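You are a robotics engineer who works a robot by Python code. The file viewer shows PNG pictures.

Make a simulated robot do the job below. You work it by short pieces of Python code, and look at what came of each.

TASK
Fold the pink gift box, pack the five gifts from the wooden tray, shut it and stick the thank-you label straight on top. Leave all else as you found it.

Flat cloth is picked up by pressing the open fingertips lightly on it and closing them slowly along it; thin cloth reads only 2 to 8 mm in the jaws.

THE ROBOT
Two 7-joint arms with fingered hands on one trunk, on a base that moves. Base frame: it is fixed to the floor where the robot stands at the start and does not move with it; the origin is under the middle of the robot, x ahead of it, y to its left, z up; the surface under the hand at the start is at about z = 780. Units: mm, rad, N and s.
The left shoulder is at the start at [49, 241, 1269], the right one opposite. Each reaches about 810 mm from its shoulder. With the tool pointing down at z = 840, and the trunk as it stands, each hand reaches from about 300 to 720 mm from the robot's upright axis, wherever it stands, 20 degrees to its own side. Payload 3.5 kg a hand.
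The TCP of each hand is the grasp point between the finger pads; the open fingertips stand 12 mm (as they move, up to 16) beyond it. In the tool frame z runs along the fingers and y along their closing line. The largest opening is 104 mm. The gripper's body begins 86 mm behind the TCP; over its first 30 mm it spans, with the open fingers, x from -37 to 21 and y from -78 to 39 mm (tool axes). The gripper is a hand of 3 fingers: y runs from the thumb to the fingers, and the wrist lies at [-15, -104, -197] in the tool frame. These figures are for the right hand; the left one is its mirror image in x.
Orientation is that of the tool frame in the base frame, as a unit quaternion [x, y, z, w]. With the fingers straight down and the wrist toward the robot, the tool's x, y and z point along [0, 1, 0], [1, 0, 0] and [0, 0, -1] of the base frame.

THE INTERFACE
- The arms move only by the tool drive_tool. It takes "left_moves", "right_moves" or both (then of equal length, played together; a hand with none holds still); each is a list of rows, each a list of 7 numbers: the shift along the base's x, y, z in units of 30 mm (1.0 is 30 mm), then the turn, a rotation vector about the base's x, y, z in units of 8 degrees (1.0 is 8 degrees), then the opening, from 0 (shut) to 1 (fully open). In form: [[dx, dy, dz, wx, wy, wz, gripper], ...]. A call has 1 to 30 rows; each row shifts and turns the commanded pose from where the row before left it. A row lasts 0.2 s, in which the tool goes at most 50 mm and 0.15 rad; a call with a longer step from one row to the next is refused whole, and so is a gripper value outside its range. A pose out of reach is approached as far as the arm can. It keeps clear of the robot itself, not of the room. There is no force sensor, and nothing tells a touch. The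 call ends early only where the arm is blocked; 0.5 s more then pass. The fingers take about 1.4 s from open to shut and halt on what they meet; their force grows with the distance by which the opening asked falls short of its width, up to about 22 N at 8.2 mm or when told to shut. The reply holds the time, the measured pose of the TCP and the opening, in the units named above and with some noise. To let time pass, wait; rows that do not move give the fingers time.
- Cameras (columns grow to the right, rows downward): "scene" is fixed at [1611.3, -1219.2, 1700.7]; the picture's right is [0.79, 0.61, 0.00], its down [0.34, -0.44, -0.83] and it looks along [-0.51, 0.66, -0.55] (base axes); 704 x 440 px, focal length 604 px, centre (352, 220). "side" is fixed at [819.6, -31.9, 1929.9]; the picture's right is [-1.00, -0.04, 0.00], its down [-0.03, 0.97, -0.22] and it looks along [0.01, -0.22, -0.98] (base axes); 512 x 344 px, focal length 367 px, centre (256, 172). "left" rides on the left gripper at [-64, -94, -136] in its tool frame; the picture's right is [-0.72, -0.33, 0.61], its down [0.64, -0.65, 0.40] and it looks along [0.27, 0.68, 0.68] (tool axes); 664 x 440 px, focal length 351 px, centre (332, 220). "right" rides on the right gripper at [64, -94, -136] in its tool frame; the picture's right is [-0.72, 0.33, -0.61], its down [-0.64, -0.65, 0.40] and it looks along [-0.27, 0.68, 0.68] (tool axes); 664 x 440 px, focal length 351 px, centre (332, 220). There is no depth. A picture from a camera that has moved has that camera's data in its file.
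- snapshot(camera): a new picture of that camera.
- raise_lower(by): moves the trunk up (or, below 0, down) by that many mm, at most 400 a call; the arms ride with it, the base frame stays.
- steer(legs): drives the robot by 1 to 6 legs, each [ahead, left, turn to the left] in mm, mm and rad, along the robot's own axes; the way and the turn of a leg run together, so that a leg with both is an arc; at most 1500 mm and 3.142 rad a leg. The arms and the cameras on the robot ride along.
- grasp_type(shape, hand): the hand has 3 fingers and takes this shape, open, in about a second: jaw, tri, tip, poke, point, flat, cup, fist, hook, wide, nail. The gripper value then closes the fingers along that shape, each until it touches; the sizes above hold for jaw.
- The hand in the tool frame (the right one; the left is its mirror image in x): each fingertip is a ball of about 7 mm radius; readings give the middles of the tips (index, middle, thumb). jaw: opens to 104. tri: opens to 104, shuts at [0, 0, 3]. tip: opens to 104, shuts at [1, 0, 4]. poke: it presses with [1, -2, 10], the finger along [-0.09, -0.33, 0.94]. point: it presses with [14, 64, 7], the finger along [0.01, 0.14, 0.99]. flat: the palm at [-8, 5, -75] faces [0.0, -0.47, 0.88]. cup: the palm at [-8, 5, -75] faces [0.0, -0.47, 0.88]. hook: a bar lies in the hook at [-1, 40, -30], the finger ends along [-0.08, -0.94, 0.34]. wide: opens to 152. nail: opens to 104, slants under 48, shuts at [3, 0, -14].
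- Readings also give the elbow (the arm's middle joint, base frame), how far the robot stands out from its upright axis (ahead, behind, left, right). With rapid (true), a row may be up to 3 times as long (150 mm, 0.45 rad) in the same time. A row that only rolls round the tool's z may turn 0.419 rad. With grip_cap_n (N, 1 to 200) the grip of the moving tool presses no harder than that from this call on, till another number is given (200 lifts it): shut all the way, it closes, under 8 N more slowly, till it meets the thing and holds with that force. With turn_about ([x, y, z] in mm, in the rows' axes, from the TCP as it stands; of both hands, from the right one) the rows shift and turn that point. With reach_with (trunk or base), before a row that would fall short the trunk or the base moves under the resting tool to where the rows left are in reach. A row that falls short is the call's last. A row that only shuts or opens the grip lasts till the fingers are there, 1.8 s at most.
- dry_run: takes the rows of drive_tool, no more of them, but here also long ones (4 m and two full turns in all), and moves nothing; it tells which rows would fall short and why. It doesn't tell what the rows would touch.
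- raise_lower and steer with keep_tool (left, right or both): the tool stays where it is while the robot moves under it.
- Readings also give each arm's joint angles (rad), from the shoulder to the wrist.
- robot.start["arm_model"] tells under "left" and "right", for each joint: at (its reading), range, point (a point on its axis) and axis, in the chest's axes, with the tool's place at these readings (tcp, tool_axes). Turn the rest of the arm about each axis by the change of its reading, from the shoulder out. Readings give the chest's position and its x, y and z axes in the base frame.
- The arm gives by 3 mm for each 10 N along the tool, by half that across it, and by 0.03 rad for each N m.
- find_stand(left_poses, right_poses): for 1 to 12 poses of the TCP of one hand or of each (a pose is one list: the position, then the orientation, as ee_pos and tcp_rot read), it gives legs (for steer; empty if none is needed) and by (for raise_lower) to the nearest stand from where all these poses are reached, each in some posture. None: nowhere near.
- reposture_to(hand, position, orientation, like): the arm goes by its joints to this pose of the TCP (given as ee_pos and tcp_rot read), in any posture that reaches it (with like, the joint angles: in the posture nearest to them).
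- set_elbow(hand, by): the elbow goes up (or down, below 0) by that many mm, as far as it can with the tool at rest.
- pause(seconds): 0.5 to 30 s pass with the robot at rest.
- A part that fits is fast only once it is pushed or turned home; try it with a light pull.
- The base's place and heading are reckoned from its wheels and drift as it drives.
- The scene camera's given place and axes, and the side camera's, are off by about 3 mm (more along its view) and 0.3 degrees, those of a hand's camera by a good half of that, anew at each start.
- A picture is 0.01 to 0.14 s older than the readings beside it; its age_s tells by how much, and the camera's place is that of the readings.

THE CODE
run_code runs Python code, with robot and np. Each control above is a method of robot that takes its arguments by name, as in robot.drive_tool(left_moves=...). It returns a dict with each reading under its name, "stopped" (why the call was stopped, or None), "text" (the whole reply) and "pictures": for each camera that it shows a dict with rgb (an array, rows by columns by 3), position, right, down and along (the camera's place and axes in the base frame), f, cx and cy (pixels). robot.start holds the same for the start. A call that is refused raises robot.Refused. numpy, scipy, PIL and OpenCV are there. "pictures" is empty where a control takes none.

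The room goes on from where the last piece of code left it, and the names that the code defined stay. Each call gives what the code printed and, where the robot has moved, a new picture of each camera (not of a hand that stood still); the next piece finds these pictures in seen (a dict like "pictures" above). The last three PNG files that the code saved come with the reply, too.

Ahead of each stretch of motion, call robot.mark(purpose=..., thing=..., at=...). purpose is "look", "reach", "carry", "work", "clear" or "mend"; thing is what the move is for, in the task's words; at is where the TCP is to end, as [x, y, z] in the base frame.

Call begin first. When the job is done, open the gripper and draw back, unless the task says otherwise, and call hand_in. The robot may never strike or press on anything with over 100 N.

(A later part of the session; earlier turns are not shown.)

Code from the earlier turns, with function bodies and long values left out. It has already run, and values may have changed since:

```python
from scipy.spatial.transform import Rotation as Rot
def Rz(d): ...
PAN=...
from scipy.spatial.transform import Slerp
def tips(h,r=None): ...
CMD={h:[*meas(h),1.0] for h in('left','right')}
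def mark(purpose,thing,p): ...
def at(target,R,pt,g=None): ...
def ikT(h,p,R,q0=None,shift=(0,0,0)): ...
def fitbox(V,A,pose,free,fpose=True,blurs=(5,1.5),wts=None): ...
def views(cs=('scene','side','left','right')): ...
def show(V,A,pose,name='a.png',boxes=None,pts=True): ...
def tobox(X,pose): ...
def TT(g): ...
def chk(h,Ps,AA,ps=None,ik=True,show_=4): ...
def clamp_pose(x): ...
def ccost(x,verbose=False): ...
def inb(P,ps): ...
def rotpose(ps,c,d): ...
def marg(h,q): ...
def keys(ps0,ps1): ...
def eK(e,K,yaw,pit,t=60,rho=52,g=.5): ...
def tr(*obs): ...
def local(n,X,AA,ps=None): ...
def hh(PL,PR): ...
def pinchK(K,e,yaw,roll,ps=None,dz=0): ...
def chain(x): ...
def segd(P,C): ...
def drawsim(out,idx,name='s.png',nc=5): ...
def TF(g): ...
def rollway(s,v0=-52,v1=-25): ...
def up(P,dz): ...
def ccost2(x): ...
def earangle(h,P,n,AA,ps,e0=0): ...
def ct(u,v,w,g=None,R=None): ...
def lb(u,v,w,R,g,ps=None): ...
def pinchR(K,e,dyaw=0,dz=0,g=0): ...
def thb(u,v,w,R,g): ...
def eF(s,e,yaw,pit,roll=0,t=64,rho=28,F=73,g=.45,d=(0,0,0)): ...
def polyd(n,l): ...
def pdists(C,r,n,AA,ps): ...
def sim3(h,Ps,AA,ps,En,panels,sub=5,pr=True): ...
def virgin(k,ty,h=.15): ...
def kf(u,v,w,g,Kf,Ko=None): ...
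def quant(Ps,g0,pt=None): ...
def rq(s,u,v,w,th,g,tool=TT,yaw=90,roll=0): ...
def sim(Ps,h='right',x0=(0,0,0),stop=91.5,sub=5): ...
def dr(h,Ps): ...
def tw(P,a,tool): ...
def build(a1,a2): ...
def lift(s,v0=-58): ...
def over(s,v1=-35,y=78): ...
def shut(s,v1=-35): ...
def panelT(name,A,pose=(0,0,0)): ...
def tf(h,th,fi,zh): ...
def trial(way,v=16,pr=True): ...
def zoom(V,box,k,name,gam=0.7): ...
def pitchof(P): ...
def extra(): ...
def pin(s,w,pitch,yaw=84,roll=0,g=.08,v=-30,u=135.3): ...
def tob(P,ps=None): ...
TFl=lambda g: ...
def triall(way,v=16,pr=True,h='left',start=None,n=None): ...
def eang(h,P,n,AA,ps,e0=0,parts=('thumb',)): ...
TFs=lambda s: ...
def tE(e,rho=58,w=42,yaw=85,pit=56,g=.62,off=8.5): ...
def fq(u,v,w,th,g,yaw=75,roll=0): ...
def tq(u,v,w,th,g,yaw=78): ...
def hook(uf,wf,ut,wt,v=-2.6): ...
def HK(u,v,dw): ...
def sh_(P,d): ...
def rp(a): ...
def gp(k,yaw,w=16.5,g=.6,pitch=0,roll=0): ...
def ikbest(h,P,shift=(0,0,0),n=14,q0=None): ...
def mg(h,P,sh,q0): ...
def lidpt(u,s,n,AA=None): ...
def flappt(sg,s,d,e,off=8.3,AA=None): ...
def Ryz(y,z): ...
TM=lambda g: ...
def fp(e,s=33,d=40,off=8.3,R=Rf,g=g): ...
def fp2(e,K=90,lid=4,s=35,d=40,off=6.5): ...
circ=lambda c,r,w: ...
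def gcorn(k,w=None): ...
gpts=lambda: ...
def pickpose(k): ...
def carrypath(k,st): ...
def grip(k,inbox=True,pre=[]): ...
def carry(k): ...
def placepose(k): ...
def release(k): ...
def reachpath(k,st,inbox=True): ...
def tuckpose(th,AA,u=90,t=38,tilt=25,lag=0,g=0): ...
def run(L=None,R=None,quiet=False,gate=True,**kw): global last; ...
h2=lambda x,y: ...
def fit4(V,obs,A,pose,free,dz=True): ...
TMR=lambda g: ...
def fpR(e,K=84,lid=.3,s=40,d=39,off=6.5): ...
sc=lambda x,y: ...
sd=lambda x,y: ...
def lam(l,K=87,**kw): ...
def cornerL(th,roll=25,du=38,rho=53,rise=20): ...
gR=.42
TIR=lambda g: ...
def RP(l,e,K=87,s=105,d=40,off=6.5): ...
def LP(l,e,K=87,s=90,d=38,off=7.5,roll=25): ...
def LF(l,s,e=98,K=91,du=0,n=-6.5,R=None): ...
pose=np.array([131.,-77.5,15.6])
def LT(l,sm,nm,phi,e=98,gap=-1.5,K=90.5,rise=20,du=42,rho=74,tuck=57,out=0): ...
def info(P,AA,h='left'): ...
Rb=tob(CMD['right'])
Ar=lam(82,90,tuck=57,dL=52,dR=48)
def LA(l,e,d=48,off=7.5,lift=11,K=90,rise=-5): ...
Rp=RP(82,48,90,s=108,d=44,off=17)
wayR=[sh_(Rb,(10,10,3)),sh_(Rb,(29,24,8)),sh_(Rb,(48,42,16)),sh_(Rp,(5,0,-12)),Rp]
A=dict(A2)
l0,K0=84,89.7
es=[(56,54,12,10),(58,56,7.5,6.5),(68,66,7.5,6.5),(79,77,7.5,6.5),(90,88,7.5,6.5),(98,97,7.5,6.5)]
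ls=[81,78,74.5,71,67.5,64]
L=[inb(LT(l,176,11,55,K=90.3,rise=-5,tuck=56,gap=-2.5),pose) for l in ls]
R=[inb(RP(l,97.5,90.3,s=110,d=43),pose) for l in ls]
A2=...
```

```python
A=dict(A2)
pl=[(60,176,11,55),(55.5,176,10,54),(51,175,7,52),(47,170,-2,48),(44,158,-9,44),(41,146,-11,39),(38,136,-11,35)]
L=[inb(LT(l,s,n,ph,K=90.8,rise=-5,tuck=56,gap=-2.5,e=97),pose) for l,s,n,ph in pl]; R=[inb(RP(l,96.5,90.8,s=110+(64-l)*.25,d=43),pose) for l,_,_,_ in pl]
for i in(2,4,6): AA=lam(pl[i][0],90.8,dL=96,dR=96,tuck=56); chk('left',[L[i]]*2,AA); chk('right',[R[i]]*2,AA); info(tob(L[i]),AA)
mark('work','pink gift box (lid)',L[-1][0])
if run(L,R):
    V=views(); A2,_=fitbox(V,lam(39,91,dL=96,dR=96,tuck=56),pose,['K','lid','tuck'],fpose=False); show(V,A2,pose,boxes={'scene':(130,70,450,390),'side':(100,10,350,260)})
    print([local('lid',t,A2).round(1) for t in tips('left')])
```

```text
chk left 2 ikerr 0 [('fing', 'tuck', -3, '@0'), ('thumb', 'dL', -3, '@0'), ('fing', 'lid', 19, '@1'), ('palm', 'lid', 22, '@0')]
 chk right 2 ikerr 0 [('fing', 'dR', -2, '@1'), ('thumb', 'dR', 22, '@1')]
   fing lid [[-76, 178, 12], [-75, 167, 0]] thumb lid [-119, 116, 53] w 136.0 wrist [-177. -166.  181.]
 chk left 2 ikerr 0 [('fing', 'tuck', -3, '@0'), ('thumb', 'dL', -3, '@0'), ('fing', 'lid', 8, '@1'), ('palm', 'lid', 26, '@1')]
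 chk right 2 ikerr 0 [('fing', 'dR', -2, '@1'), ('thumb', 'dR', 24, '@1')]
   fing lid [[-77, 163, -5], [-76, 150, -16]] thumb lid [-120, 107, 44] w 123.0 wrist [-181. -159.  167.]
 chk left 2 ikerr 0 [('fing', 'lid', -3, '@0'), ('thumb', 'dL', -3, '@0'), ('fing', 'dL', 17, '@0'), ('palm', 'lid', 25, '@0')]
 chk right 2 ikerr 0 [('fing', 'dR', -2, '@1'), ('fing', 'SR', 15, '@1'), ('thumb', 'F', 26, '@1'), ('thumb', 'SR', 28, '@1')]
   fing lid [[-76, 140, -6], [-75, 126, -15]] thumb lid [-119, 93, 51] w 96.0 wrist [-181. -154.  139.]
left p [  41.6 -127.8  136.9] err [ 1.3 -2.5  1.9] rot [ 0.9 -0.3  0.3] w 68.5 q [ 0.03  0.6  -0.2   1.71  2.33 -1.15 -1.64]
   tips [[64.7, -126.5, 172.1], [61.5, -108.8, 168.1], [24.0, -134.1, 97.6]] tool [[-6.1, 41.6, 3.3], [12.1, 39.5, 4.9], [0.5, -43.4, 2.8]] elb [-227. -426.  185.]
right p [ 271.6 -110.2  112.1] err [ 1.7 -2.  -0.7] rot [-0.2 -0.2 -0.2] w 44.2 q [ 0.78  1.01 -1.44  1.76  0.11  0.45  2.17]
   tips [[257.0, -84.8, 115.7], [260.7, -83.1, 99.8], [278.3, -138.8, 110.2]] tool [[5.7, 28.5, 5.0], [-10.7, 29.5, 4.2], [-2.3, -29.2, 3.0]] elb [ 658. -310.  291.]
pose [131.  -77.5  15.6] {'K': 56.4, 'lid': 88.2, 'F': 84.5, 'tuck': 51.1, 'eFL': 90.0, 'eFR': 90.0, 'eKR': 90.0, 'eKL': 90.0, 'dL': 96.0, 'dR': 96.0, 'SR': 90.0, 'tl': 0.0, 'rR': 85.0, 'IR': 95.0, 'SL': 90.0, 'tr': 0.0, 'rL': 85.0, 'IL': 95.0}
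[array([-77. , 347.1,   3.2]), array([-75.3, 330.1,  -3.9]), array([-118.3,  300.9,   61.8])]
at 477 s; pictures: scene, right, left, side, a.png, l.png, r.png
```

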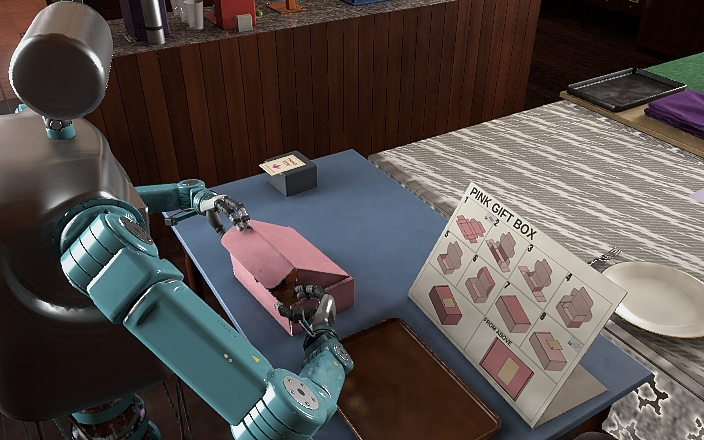

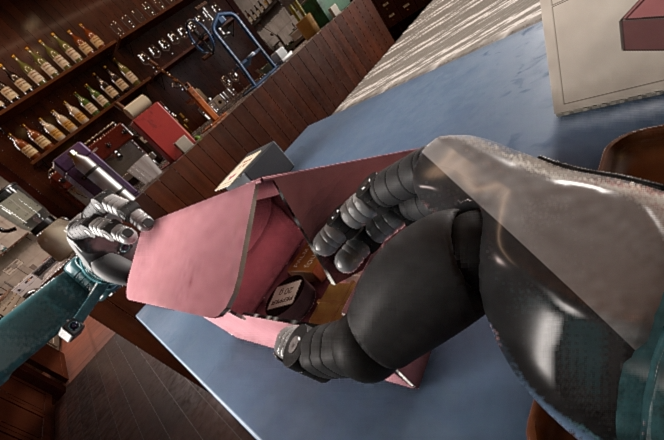

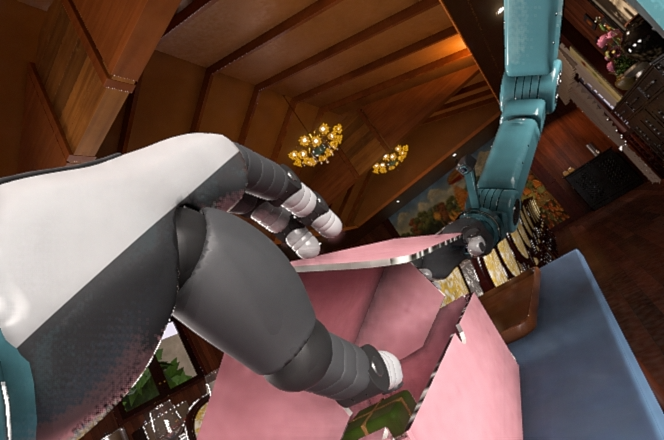

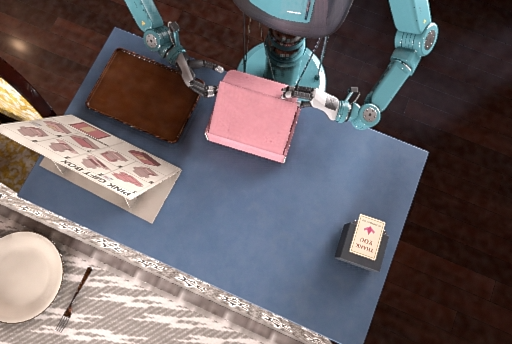

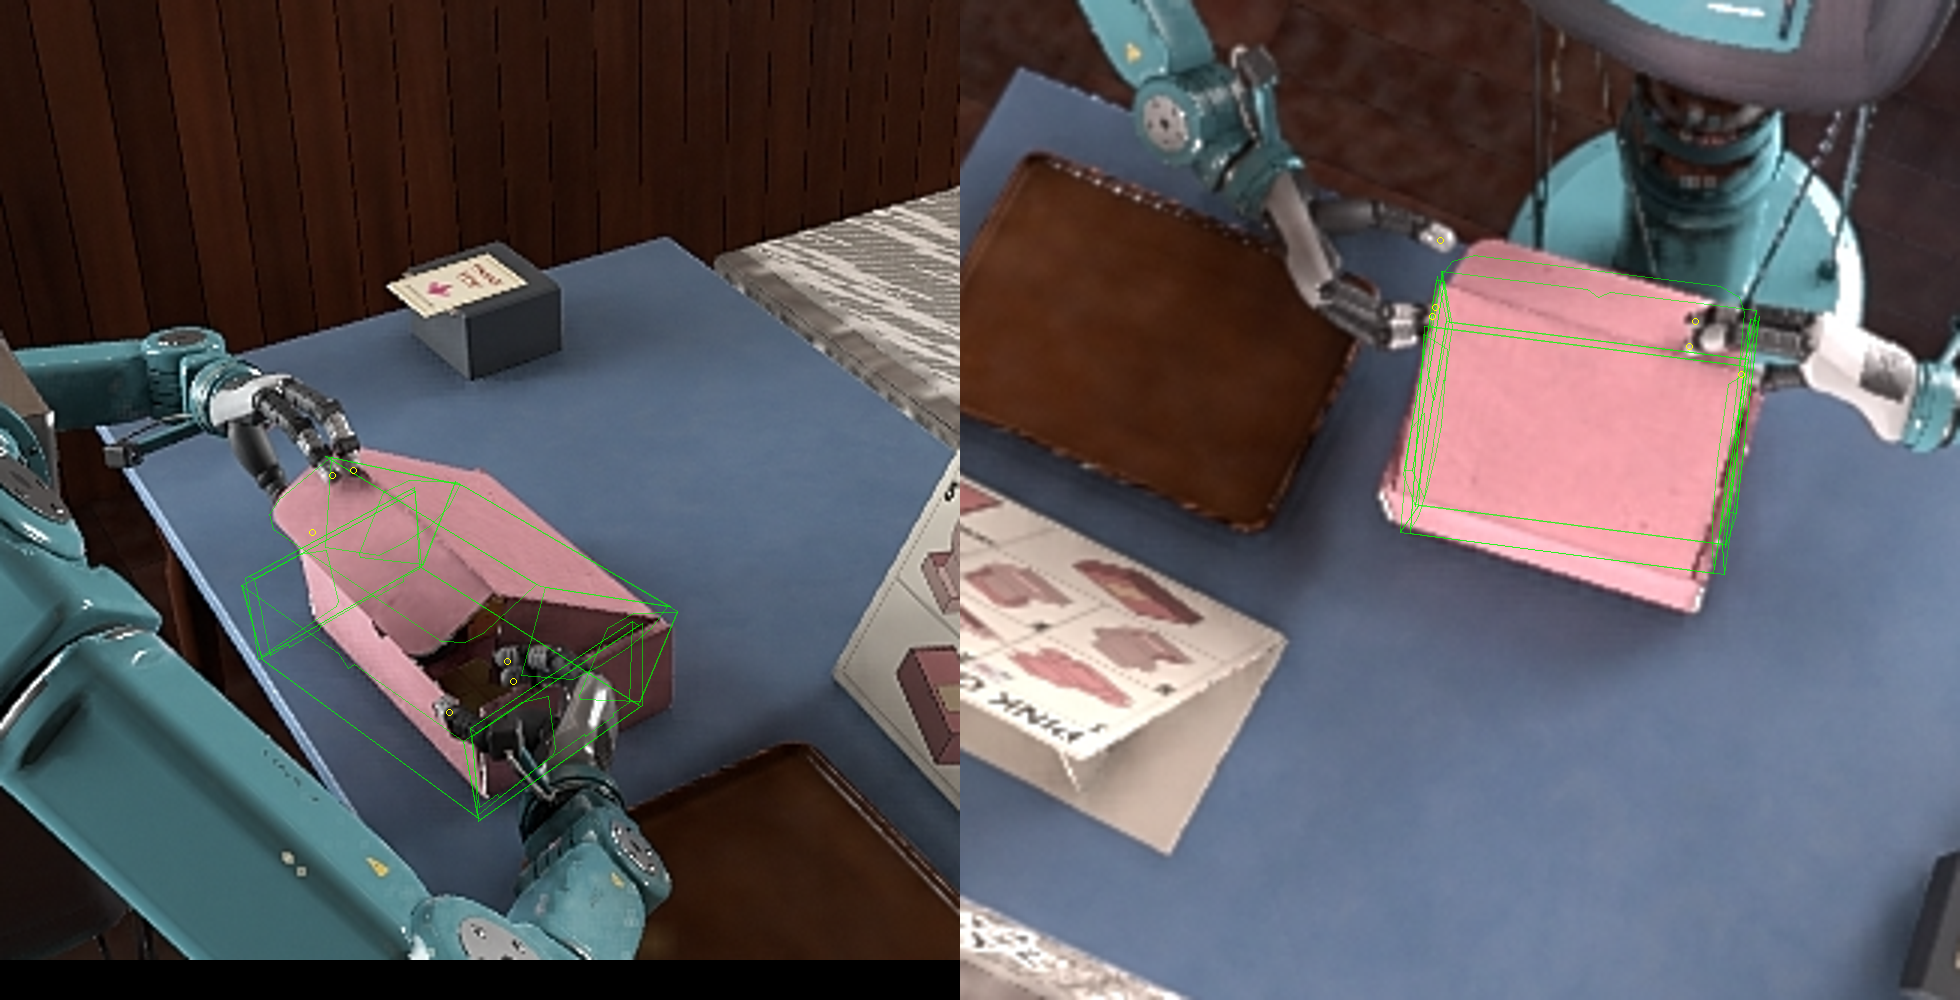

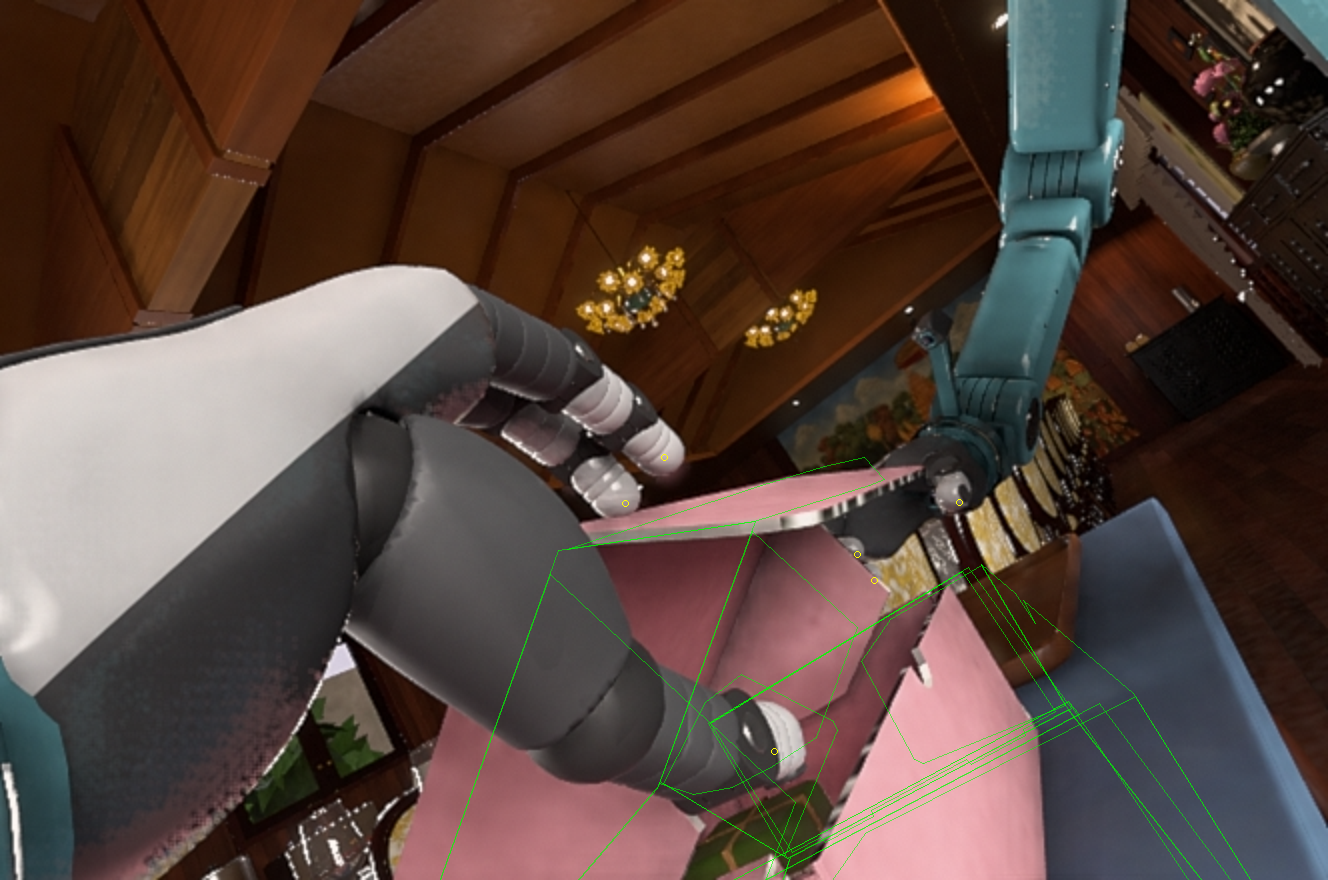

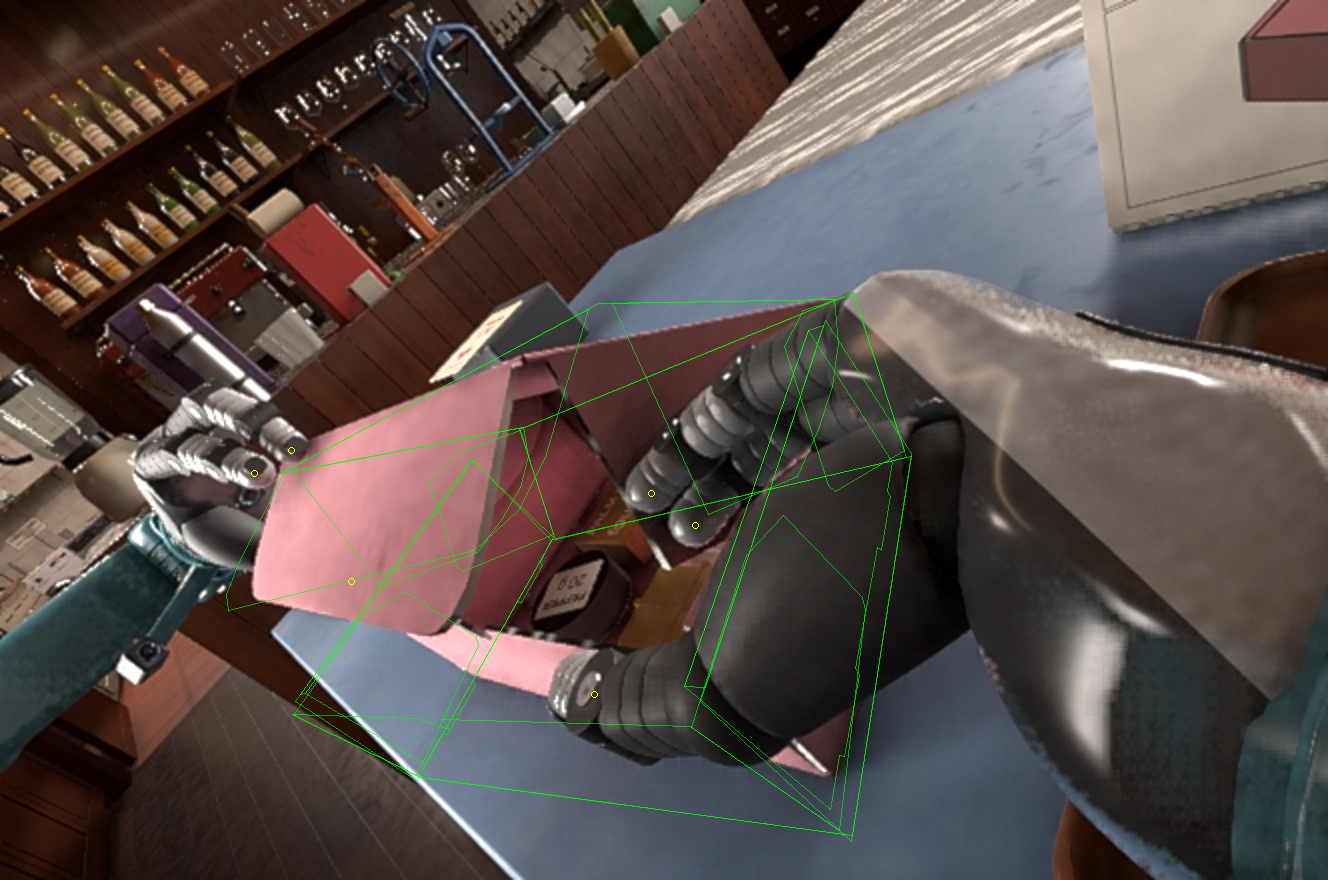

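```python
A1=lam(34,90,dL=90,dR=95,tuck=58)
A2,ps2=fitbox({c:V[c] for c in('scene','side')},A1,np.array([131,-32,6.]),['lid','tuck'])
A2,ps2=fitbox(V,A2,ps2,['K','lid','tuck','dL','dR'])
print('lam',180-A2['K']-A2['lid']); print('L',[local('lid',t,A2,ps2).round(1) for t in tips('left')],[local('tuck',t,A2,ps2).round(1) for t in tips('left')[:2]],tobox(tips('left')[2],ps2).round()); print('R',[local('dR',t,A2,ps2).round(1) for t in tips('right')])
show(V,A2,ps2,boxes={'scene':(130,70,450,390),'side':(100,10,350,260)})
```

```text
pose [123.9 -40.2   5.9] {'K': 90.0, 'lid': 57.9, 'F': 84.5, 'tuck': 58.2, 'eFL': 90.0, 'eFR': 90.0, 'eKR': 90.0, 'eKL': 90.0, 'dL': 90.0, 'dR': 95.0, 'SR': 90.0, 'tl': 0.0, 'rR': 85.0, 'IR': 95.0, 'SL': 90.0, 'tr': 0.0, 'rL': 85.0, 'IL': 95.0}
pose [123.1 -39.9   5.7] {'K': 91.2, 'lid': 55.5, 'F': 84.5, 'tuck': 60.5, 'eFL': 90.0, 'eFR': 90.0, 'eKR': 90.0, 'eKL': 90.0, 'dL': 90.0, 'dR': 94.0, 'SR': 90.0, 'tl': 0.0, 'rR': 85.0, 'IR': 95.0, 'SL': 90.0, 'tr': 0.0, 'rL': 85.0, 'IL': 95.0}
lam 33.234994262186724
L [array([-66.7, 344.8,  10.3]), array([-68.1, 327.6,   3.9]), array([-107.9,  306.9,   74.6])] [array([-66.7, 341.2, -16.5]), array([-68.1, 327.1,  -4.7])] [-108.  -84.   98.]
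R [array([161.9, 295.1, -14.4]), array([174.2, 285.3, -19.2]), array([195.8, 338.9, -32.7])]
at 477 s; pictures: a.png, l.png, r.png
```

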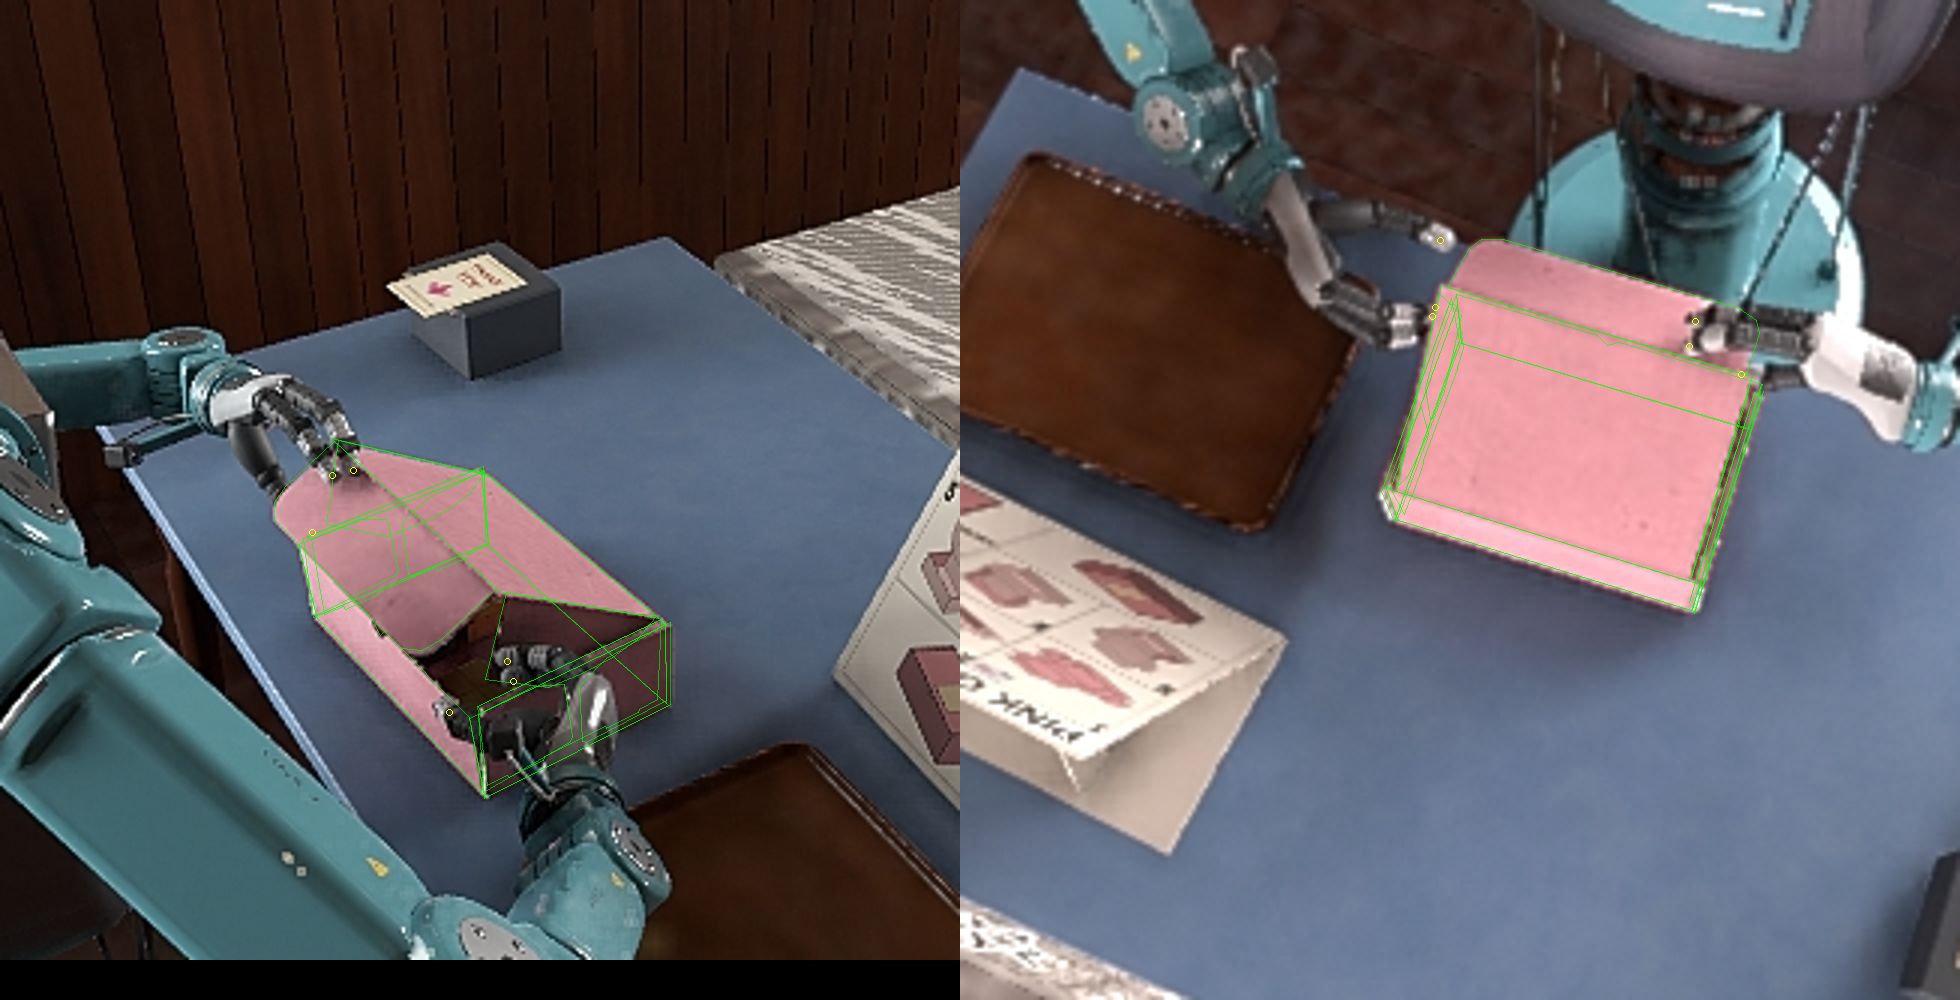

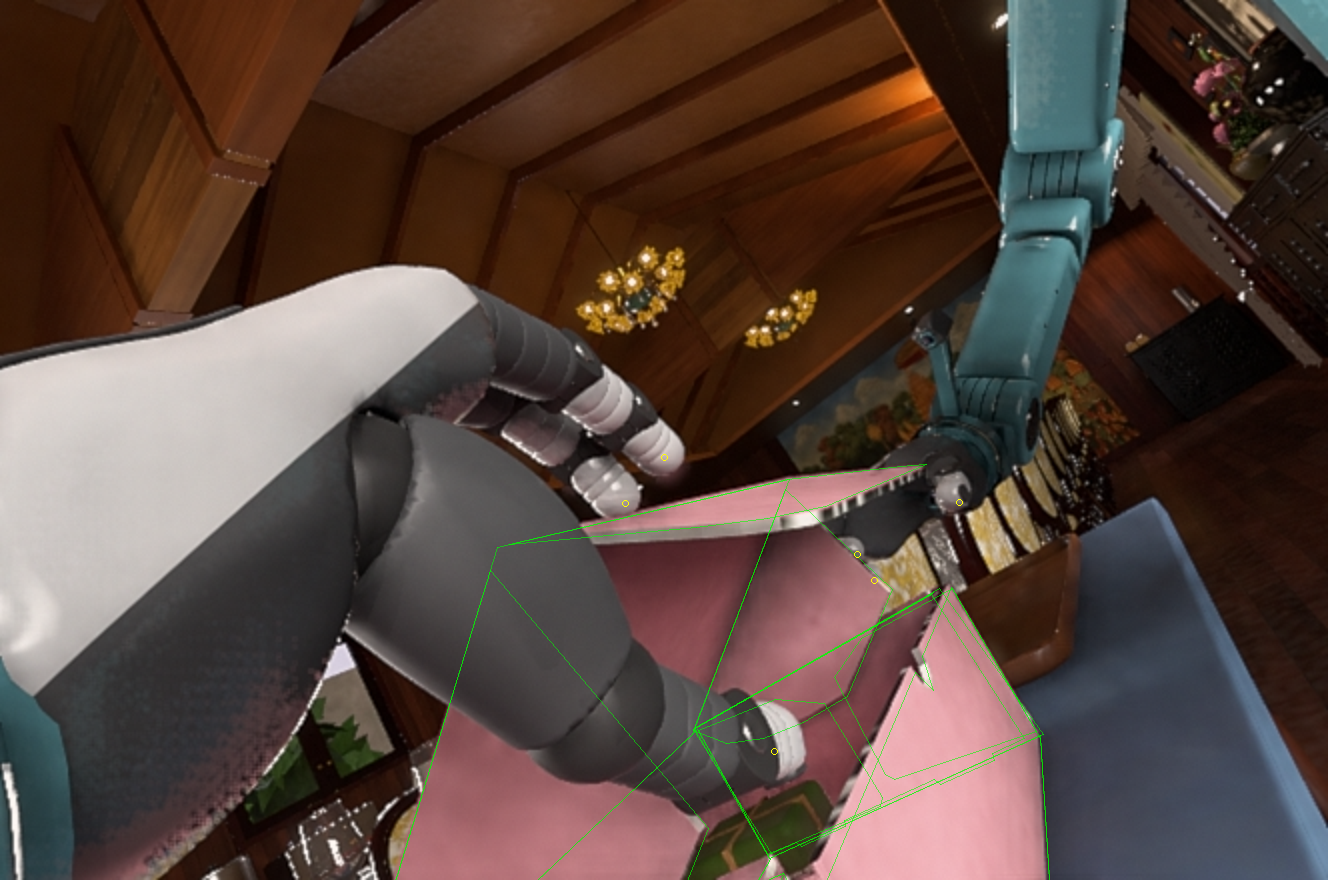

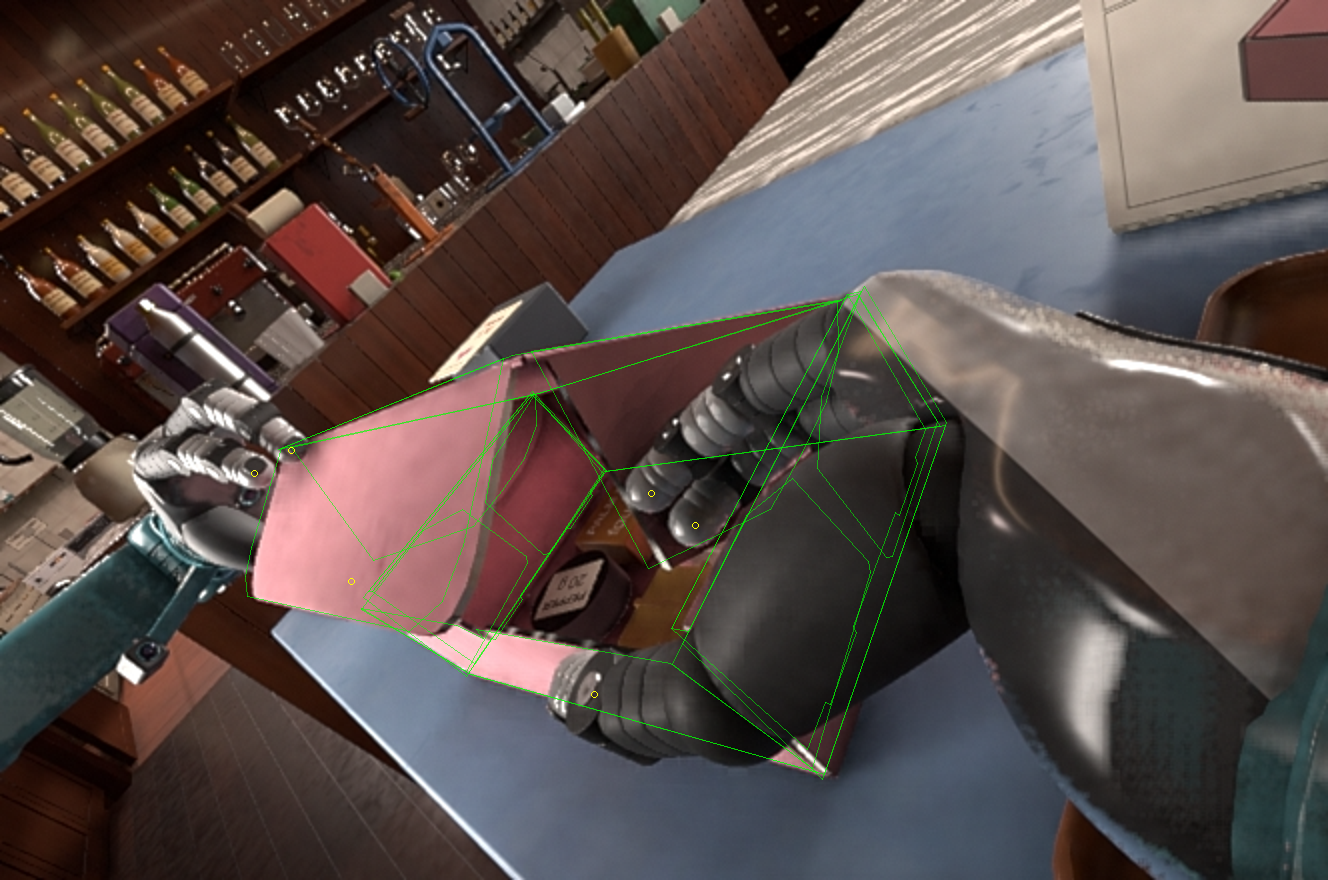

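```python
pose=np.array([123.5,-40,5.8]); A=dict(A2,K=91,lid=56,tuck=60,dL=88,dR=88)
def tuckpt(u,t,off,AA):
    R,o=panelT('tuck',AA,(0,0,0)); return R@np.array([u,320+t,-off])+o
RRh=Ryz((-.1,1,-.1),(-.74,0,-.67))
def RH(l,K=91,u=-5,s=62,off=7.5): return at(lidpt(u,s,-off,lam(l,K)),RRh,TT(gR),gR)
gL=CMD['left'][2]; RLt=Rz(10)@cornerL(np.zeros(3),roll=74,du=42,rho=74,rise=-5)[1]
def LK(l,th,t=52,u=-55,off=7.5,K=91): return at(tuckpt(u,t,off,lam(l,K,tuck=th)),RLt,TT(gL),gL)
Rb=tob(CMD['right']); sl=Slerp([0,1],Rot.from_matrix([Rb[1],RRh])); Rh=RH(33,off=8.5)
wayR=[sh_(Rb,(14,4,12)),(np.array([135,25,185.]),sl(.5).as_matrix(),gR),sh_(Rh,(45,3,42)),sh_(Rh,(3,3,12)),Rh]
R=triall(wayR,v=26,h='right'); chk('right',R,A); print(min(hh(CMD['left'],P) for P in R))
Lb=tob(CMD['left']); sl=Slerp([0,1],Rot.from_matrix([Lb[1],RLt])); La=LK(33,60,off=18)
wayL=[sh_(Lb,(-22,-3,6)),(Lb[0]+[-42,-15,28],sl(.4).as_matrix(),gL),sh_(La,(-70,0,6)),La]
L=triall(wayL,v=22); chk('left',L[1:],A); print(min(hh(P,R[-1]) for P in L))
for l,th,t in[(33,60,52),(33,85,52),(33,104,52),(27,104,50),(21,102,42)]:
    AA=lam(l,91,tuck=th); a=inb(LK(l,th,t),pose); b=inb(RH(l),pose); chk('left',[a,a],AA); chk('right',[b,b],AA); print(hh(a,b),'tip',tuckpt(0,72.5,0,AA).round(1), ikT('left',a[0],a[1])[0].round(2))
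b=inb(RH(-1),pose); chk('right',[b,b],lam(-1,91,tuck=88))
```

```text
12 [(0, -1.6, 0.3, 2.1), (0, -1.9, 0.5, 2.1), (0, -1.8, 1.1, 1.4), (0, -1.1, 0.7, 1.3)] (0, -1.0, 0.6, 1.3)
    every row is in reach
 chk right 12 ikerr 0 [('thumb', 'lid', -1, '@11'), ('fing', 'dR', 15, '@0'), ('fing', 'lid', 17, '@1'), ('thumb', 'dR', 25, '@3')]
(106, np.str_('fing'), np.str_('thumb'))
8 [(0, 0.1, 2.1, -1.4), (0, 0.2, 2.1, -1.1), (0, 0.1, 2.0, -1.0)] (0, -0.0, 1.9, -1.0)
    every row is in reach
 chk left 7 ikerr 0 [('thumb', 'tuck', 9, '@6'), ('fing', 'tuck', 16, '@0'), ('fing', 'lid', 28, '@0')]
(58, np.str_('fing'), np.str_('cam'))
 chk left 2 ikerr 0 [('thumb', 'tuck', -2, '@0'), ('thenar', 'tuck', 28, '@1')]
 chk right 2 ikerr 0 [('thumb', 'lid', -2, '@0'), ('fing', 'lid', 23, '@0'), ('wrist', 'dR', 30, '@1')]
(58, np.str_('fing'), np.str_('cam')) tip [   0.  -118.7  133.7] [ 0.01  0.35 -0.05  1.93  1.98 -1.15 -1.08]
 chk left 2 ikerr 0 [('thumb', 'tuck', -2, '@1'), ('palm', 'lid', 15, '@0'), ('thenar', 'tuck', 18, '@0'), ('fing', 'lid', 22, '@0'), ('thenar', 'lid', 26, '@0')]
 chk right 2 ikerr 0 [('thumb', 'lid', -2, '@0'), ('fing', 'lid', 23, '@0'), ('wrist', 'dR', 30, '@1')]
(63, np.str_('fing'), np.str_('cam')) tip [  0.  -98.7 109.5] [ 0.04  0.32 -0.06  1.83  1.99 -1.18 -1.14]
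 chk left 2 ikerr 0 [('thumb', 'tuck', -2, '@1'), ('palm', 'lid', 3, '@0'), ('thenar', 'tuck', 8, '@1'), ('thenar', 'lid', 10, '@0'), ('fing', 'lid', 16, '@0'), ('fing', 'tuck', 25, '@1')]
 chk right 2 ikerr 0 [('thumb', 'lid', -2, '@0'), ('fing', 'lid', 23, '@0'), ('wrist', 'dR', 30, '@1')]
(65, np.str_('fing'), np.str_('cam')) tip [  0.  -77.7  98.1] [ 0.08  0.31 -0.06  1.75  1.99 -1.21 -1.17]
 chk left 2 ikerr 0 [('thumb', 'tuck', -2, '@0'), ('palm', 'lid', 3, '@1'), ('thenar', 'lid', 3, '@0'), ('thenar', 'tuck', 4, '@1'), ('palm', 'tuck', 13, '@1'), ('fing', 'tuck', 17, '@0')]
 chk right 2 ikerr 0 [('thumb', 'lid', -2, '@0'), ('fing', 'lid', 17, '@0'), ('fing', 'K', 23, '@1')]
(63, np.str_('fing'), np.str_('thenar')) tip [  0.  -78.7  81.5] [ 0.07  0.29 -0.06  1.71  1.99 -1.23 -1.22]
 chk left 2 ikerr 0 [('thumb', 'tuck', -2, '@1'), ('thenar', 'lid', 0, '@0'), ('thenar', 'tuck', 1, '@0'), ('palm', 'lid', 8, '@0'), ('palm', 'tuck', 20, '@0'), ('fing', 'lid', 25, '@1')]
 chk right 2 ikerr 0 [('thumb', 'lid', -2, '@1'), ('fing', 'lid', 11, '@0'), ('fing', 'K', 21, '@1')]
(62, np.str_('fing'), np.str_('thenar')) tip [  0.  -80.6  65.2] [ 0.07  0.29 -0.06  1.68  1.99 -1.24 -1.25]
 chk right 2 ikerr 0 [('fing', 'lid', -6, '@0'), ('fing', 'K', -5, '@0'), ('thumb', 'lid', -2, '@0')]
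at 477 s; pictures: scene, side
```

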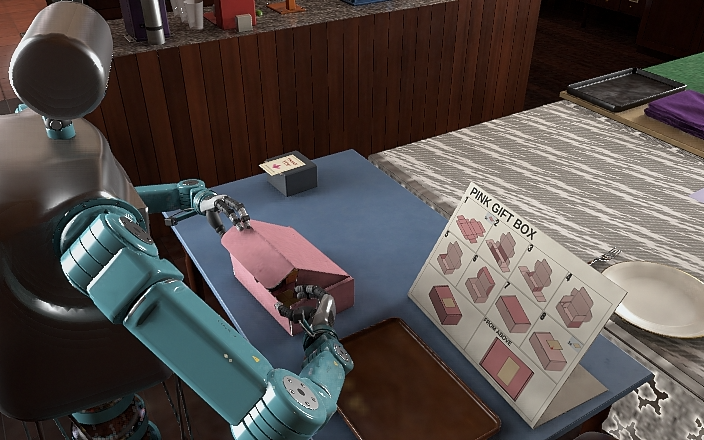

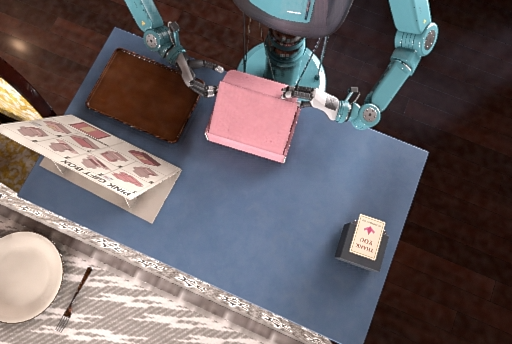

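```python
import inspect
V=views(); show(V,A,pose,boxes={'scene':(130,70,450,390),'side':(100,10,350,260)})
print(gR,gL); print(RRh.round(2)); print(RLt.round(2))
print(PAN['lid'],PAN['tuck'],PAN['F'])
```

```text
0.42 0.6768095148531788
[[-0.67  0.   -0.74]
 [ 0.01  1.    0.  ]
 [ 0.74 -0.01 -0.67]]
[[-0.09  0.44  0.89]
 [ 0.94  0.32 -0.07]
 [-0.32  0.84 -0.45]]
('K', (0, 160), (1, 0), [(-117.5, 160), (117.5, 160), (117.5, 320), (-117.5, 320)]) ('lid', (0, 320), (1, 0), [(-113, 320), (113, 320), (113, 370), (108, 384), (93, 392.5), (-93, 392.5), (-108, 384), (-113, 370)]) ('base', (0, -81.5), (-1, 0), [(-125.5, -81.5), (125.5, -81.5), (125.5, -159.5), (9, -159.5), (0, -150), (-9, -159.5), (-125.5, -159.5)])
at 477 s; pictures: a.png, l.png, r.png
```

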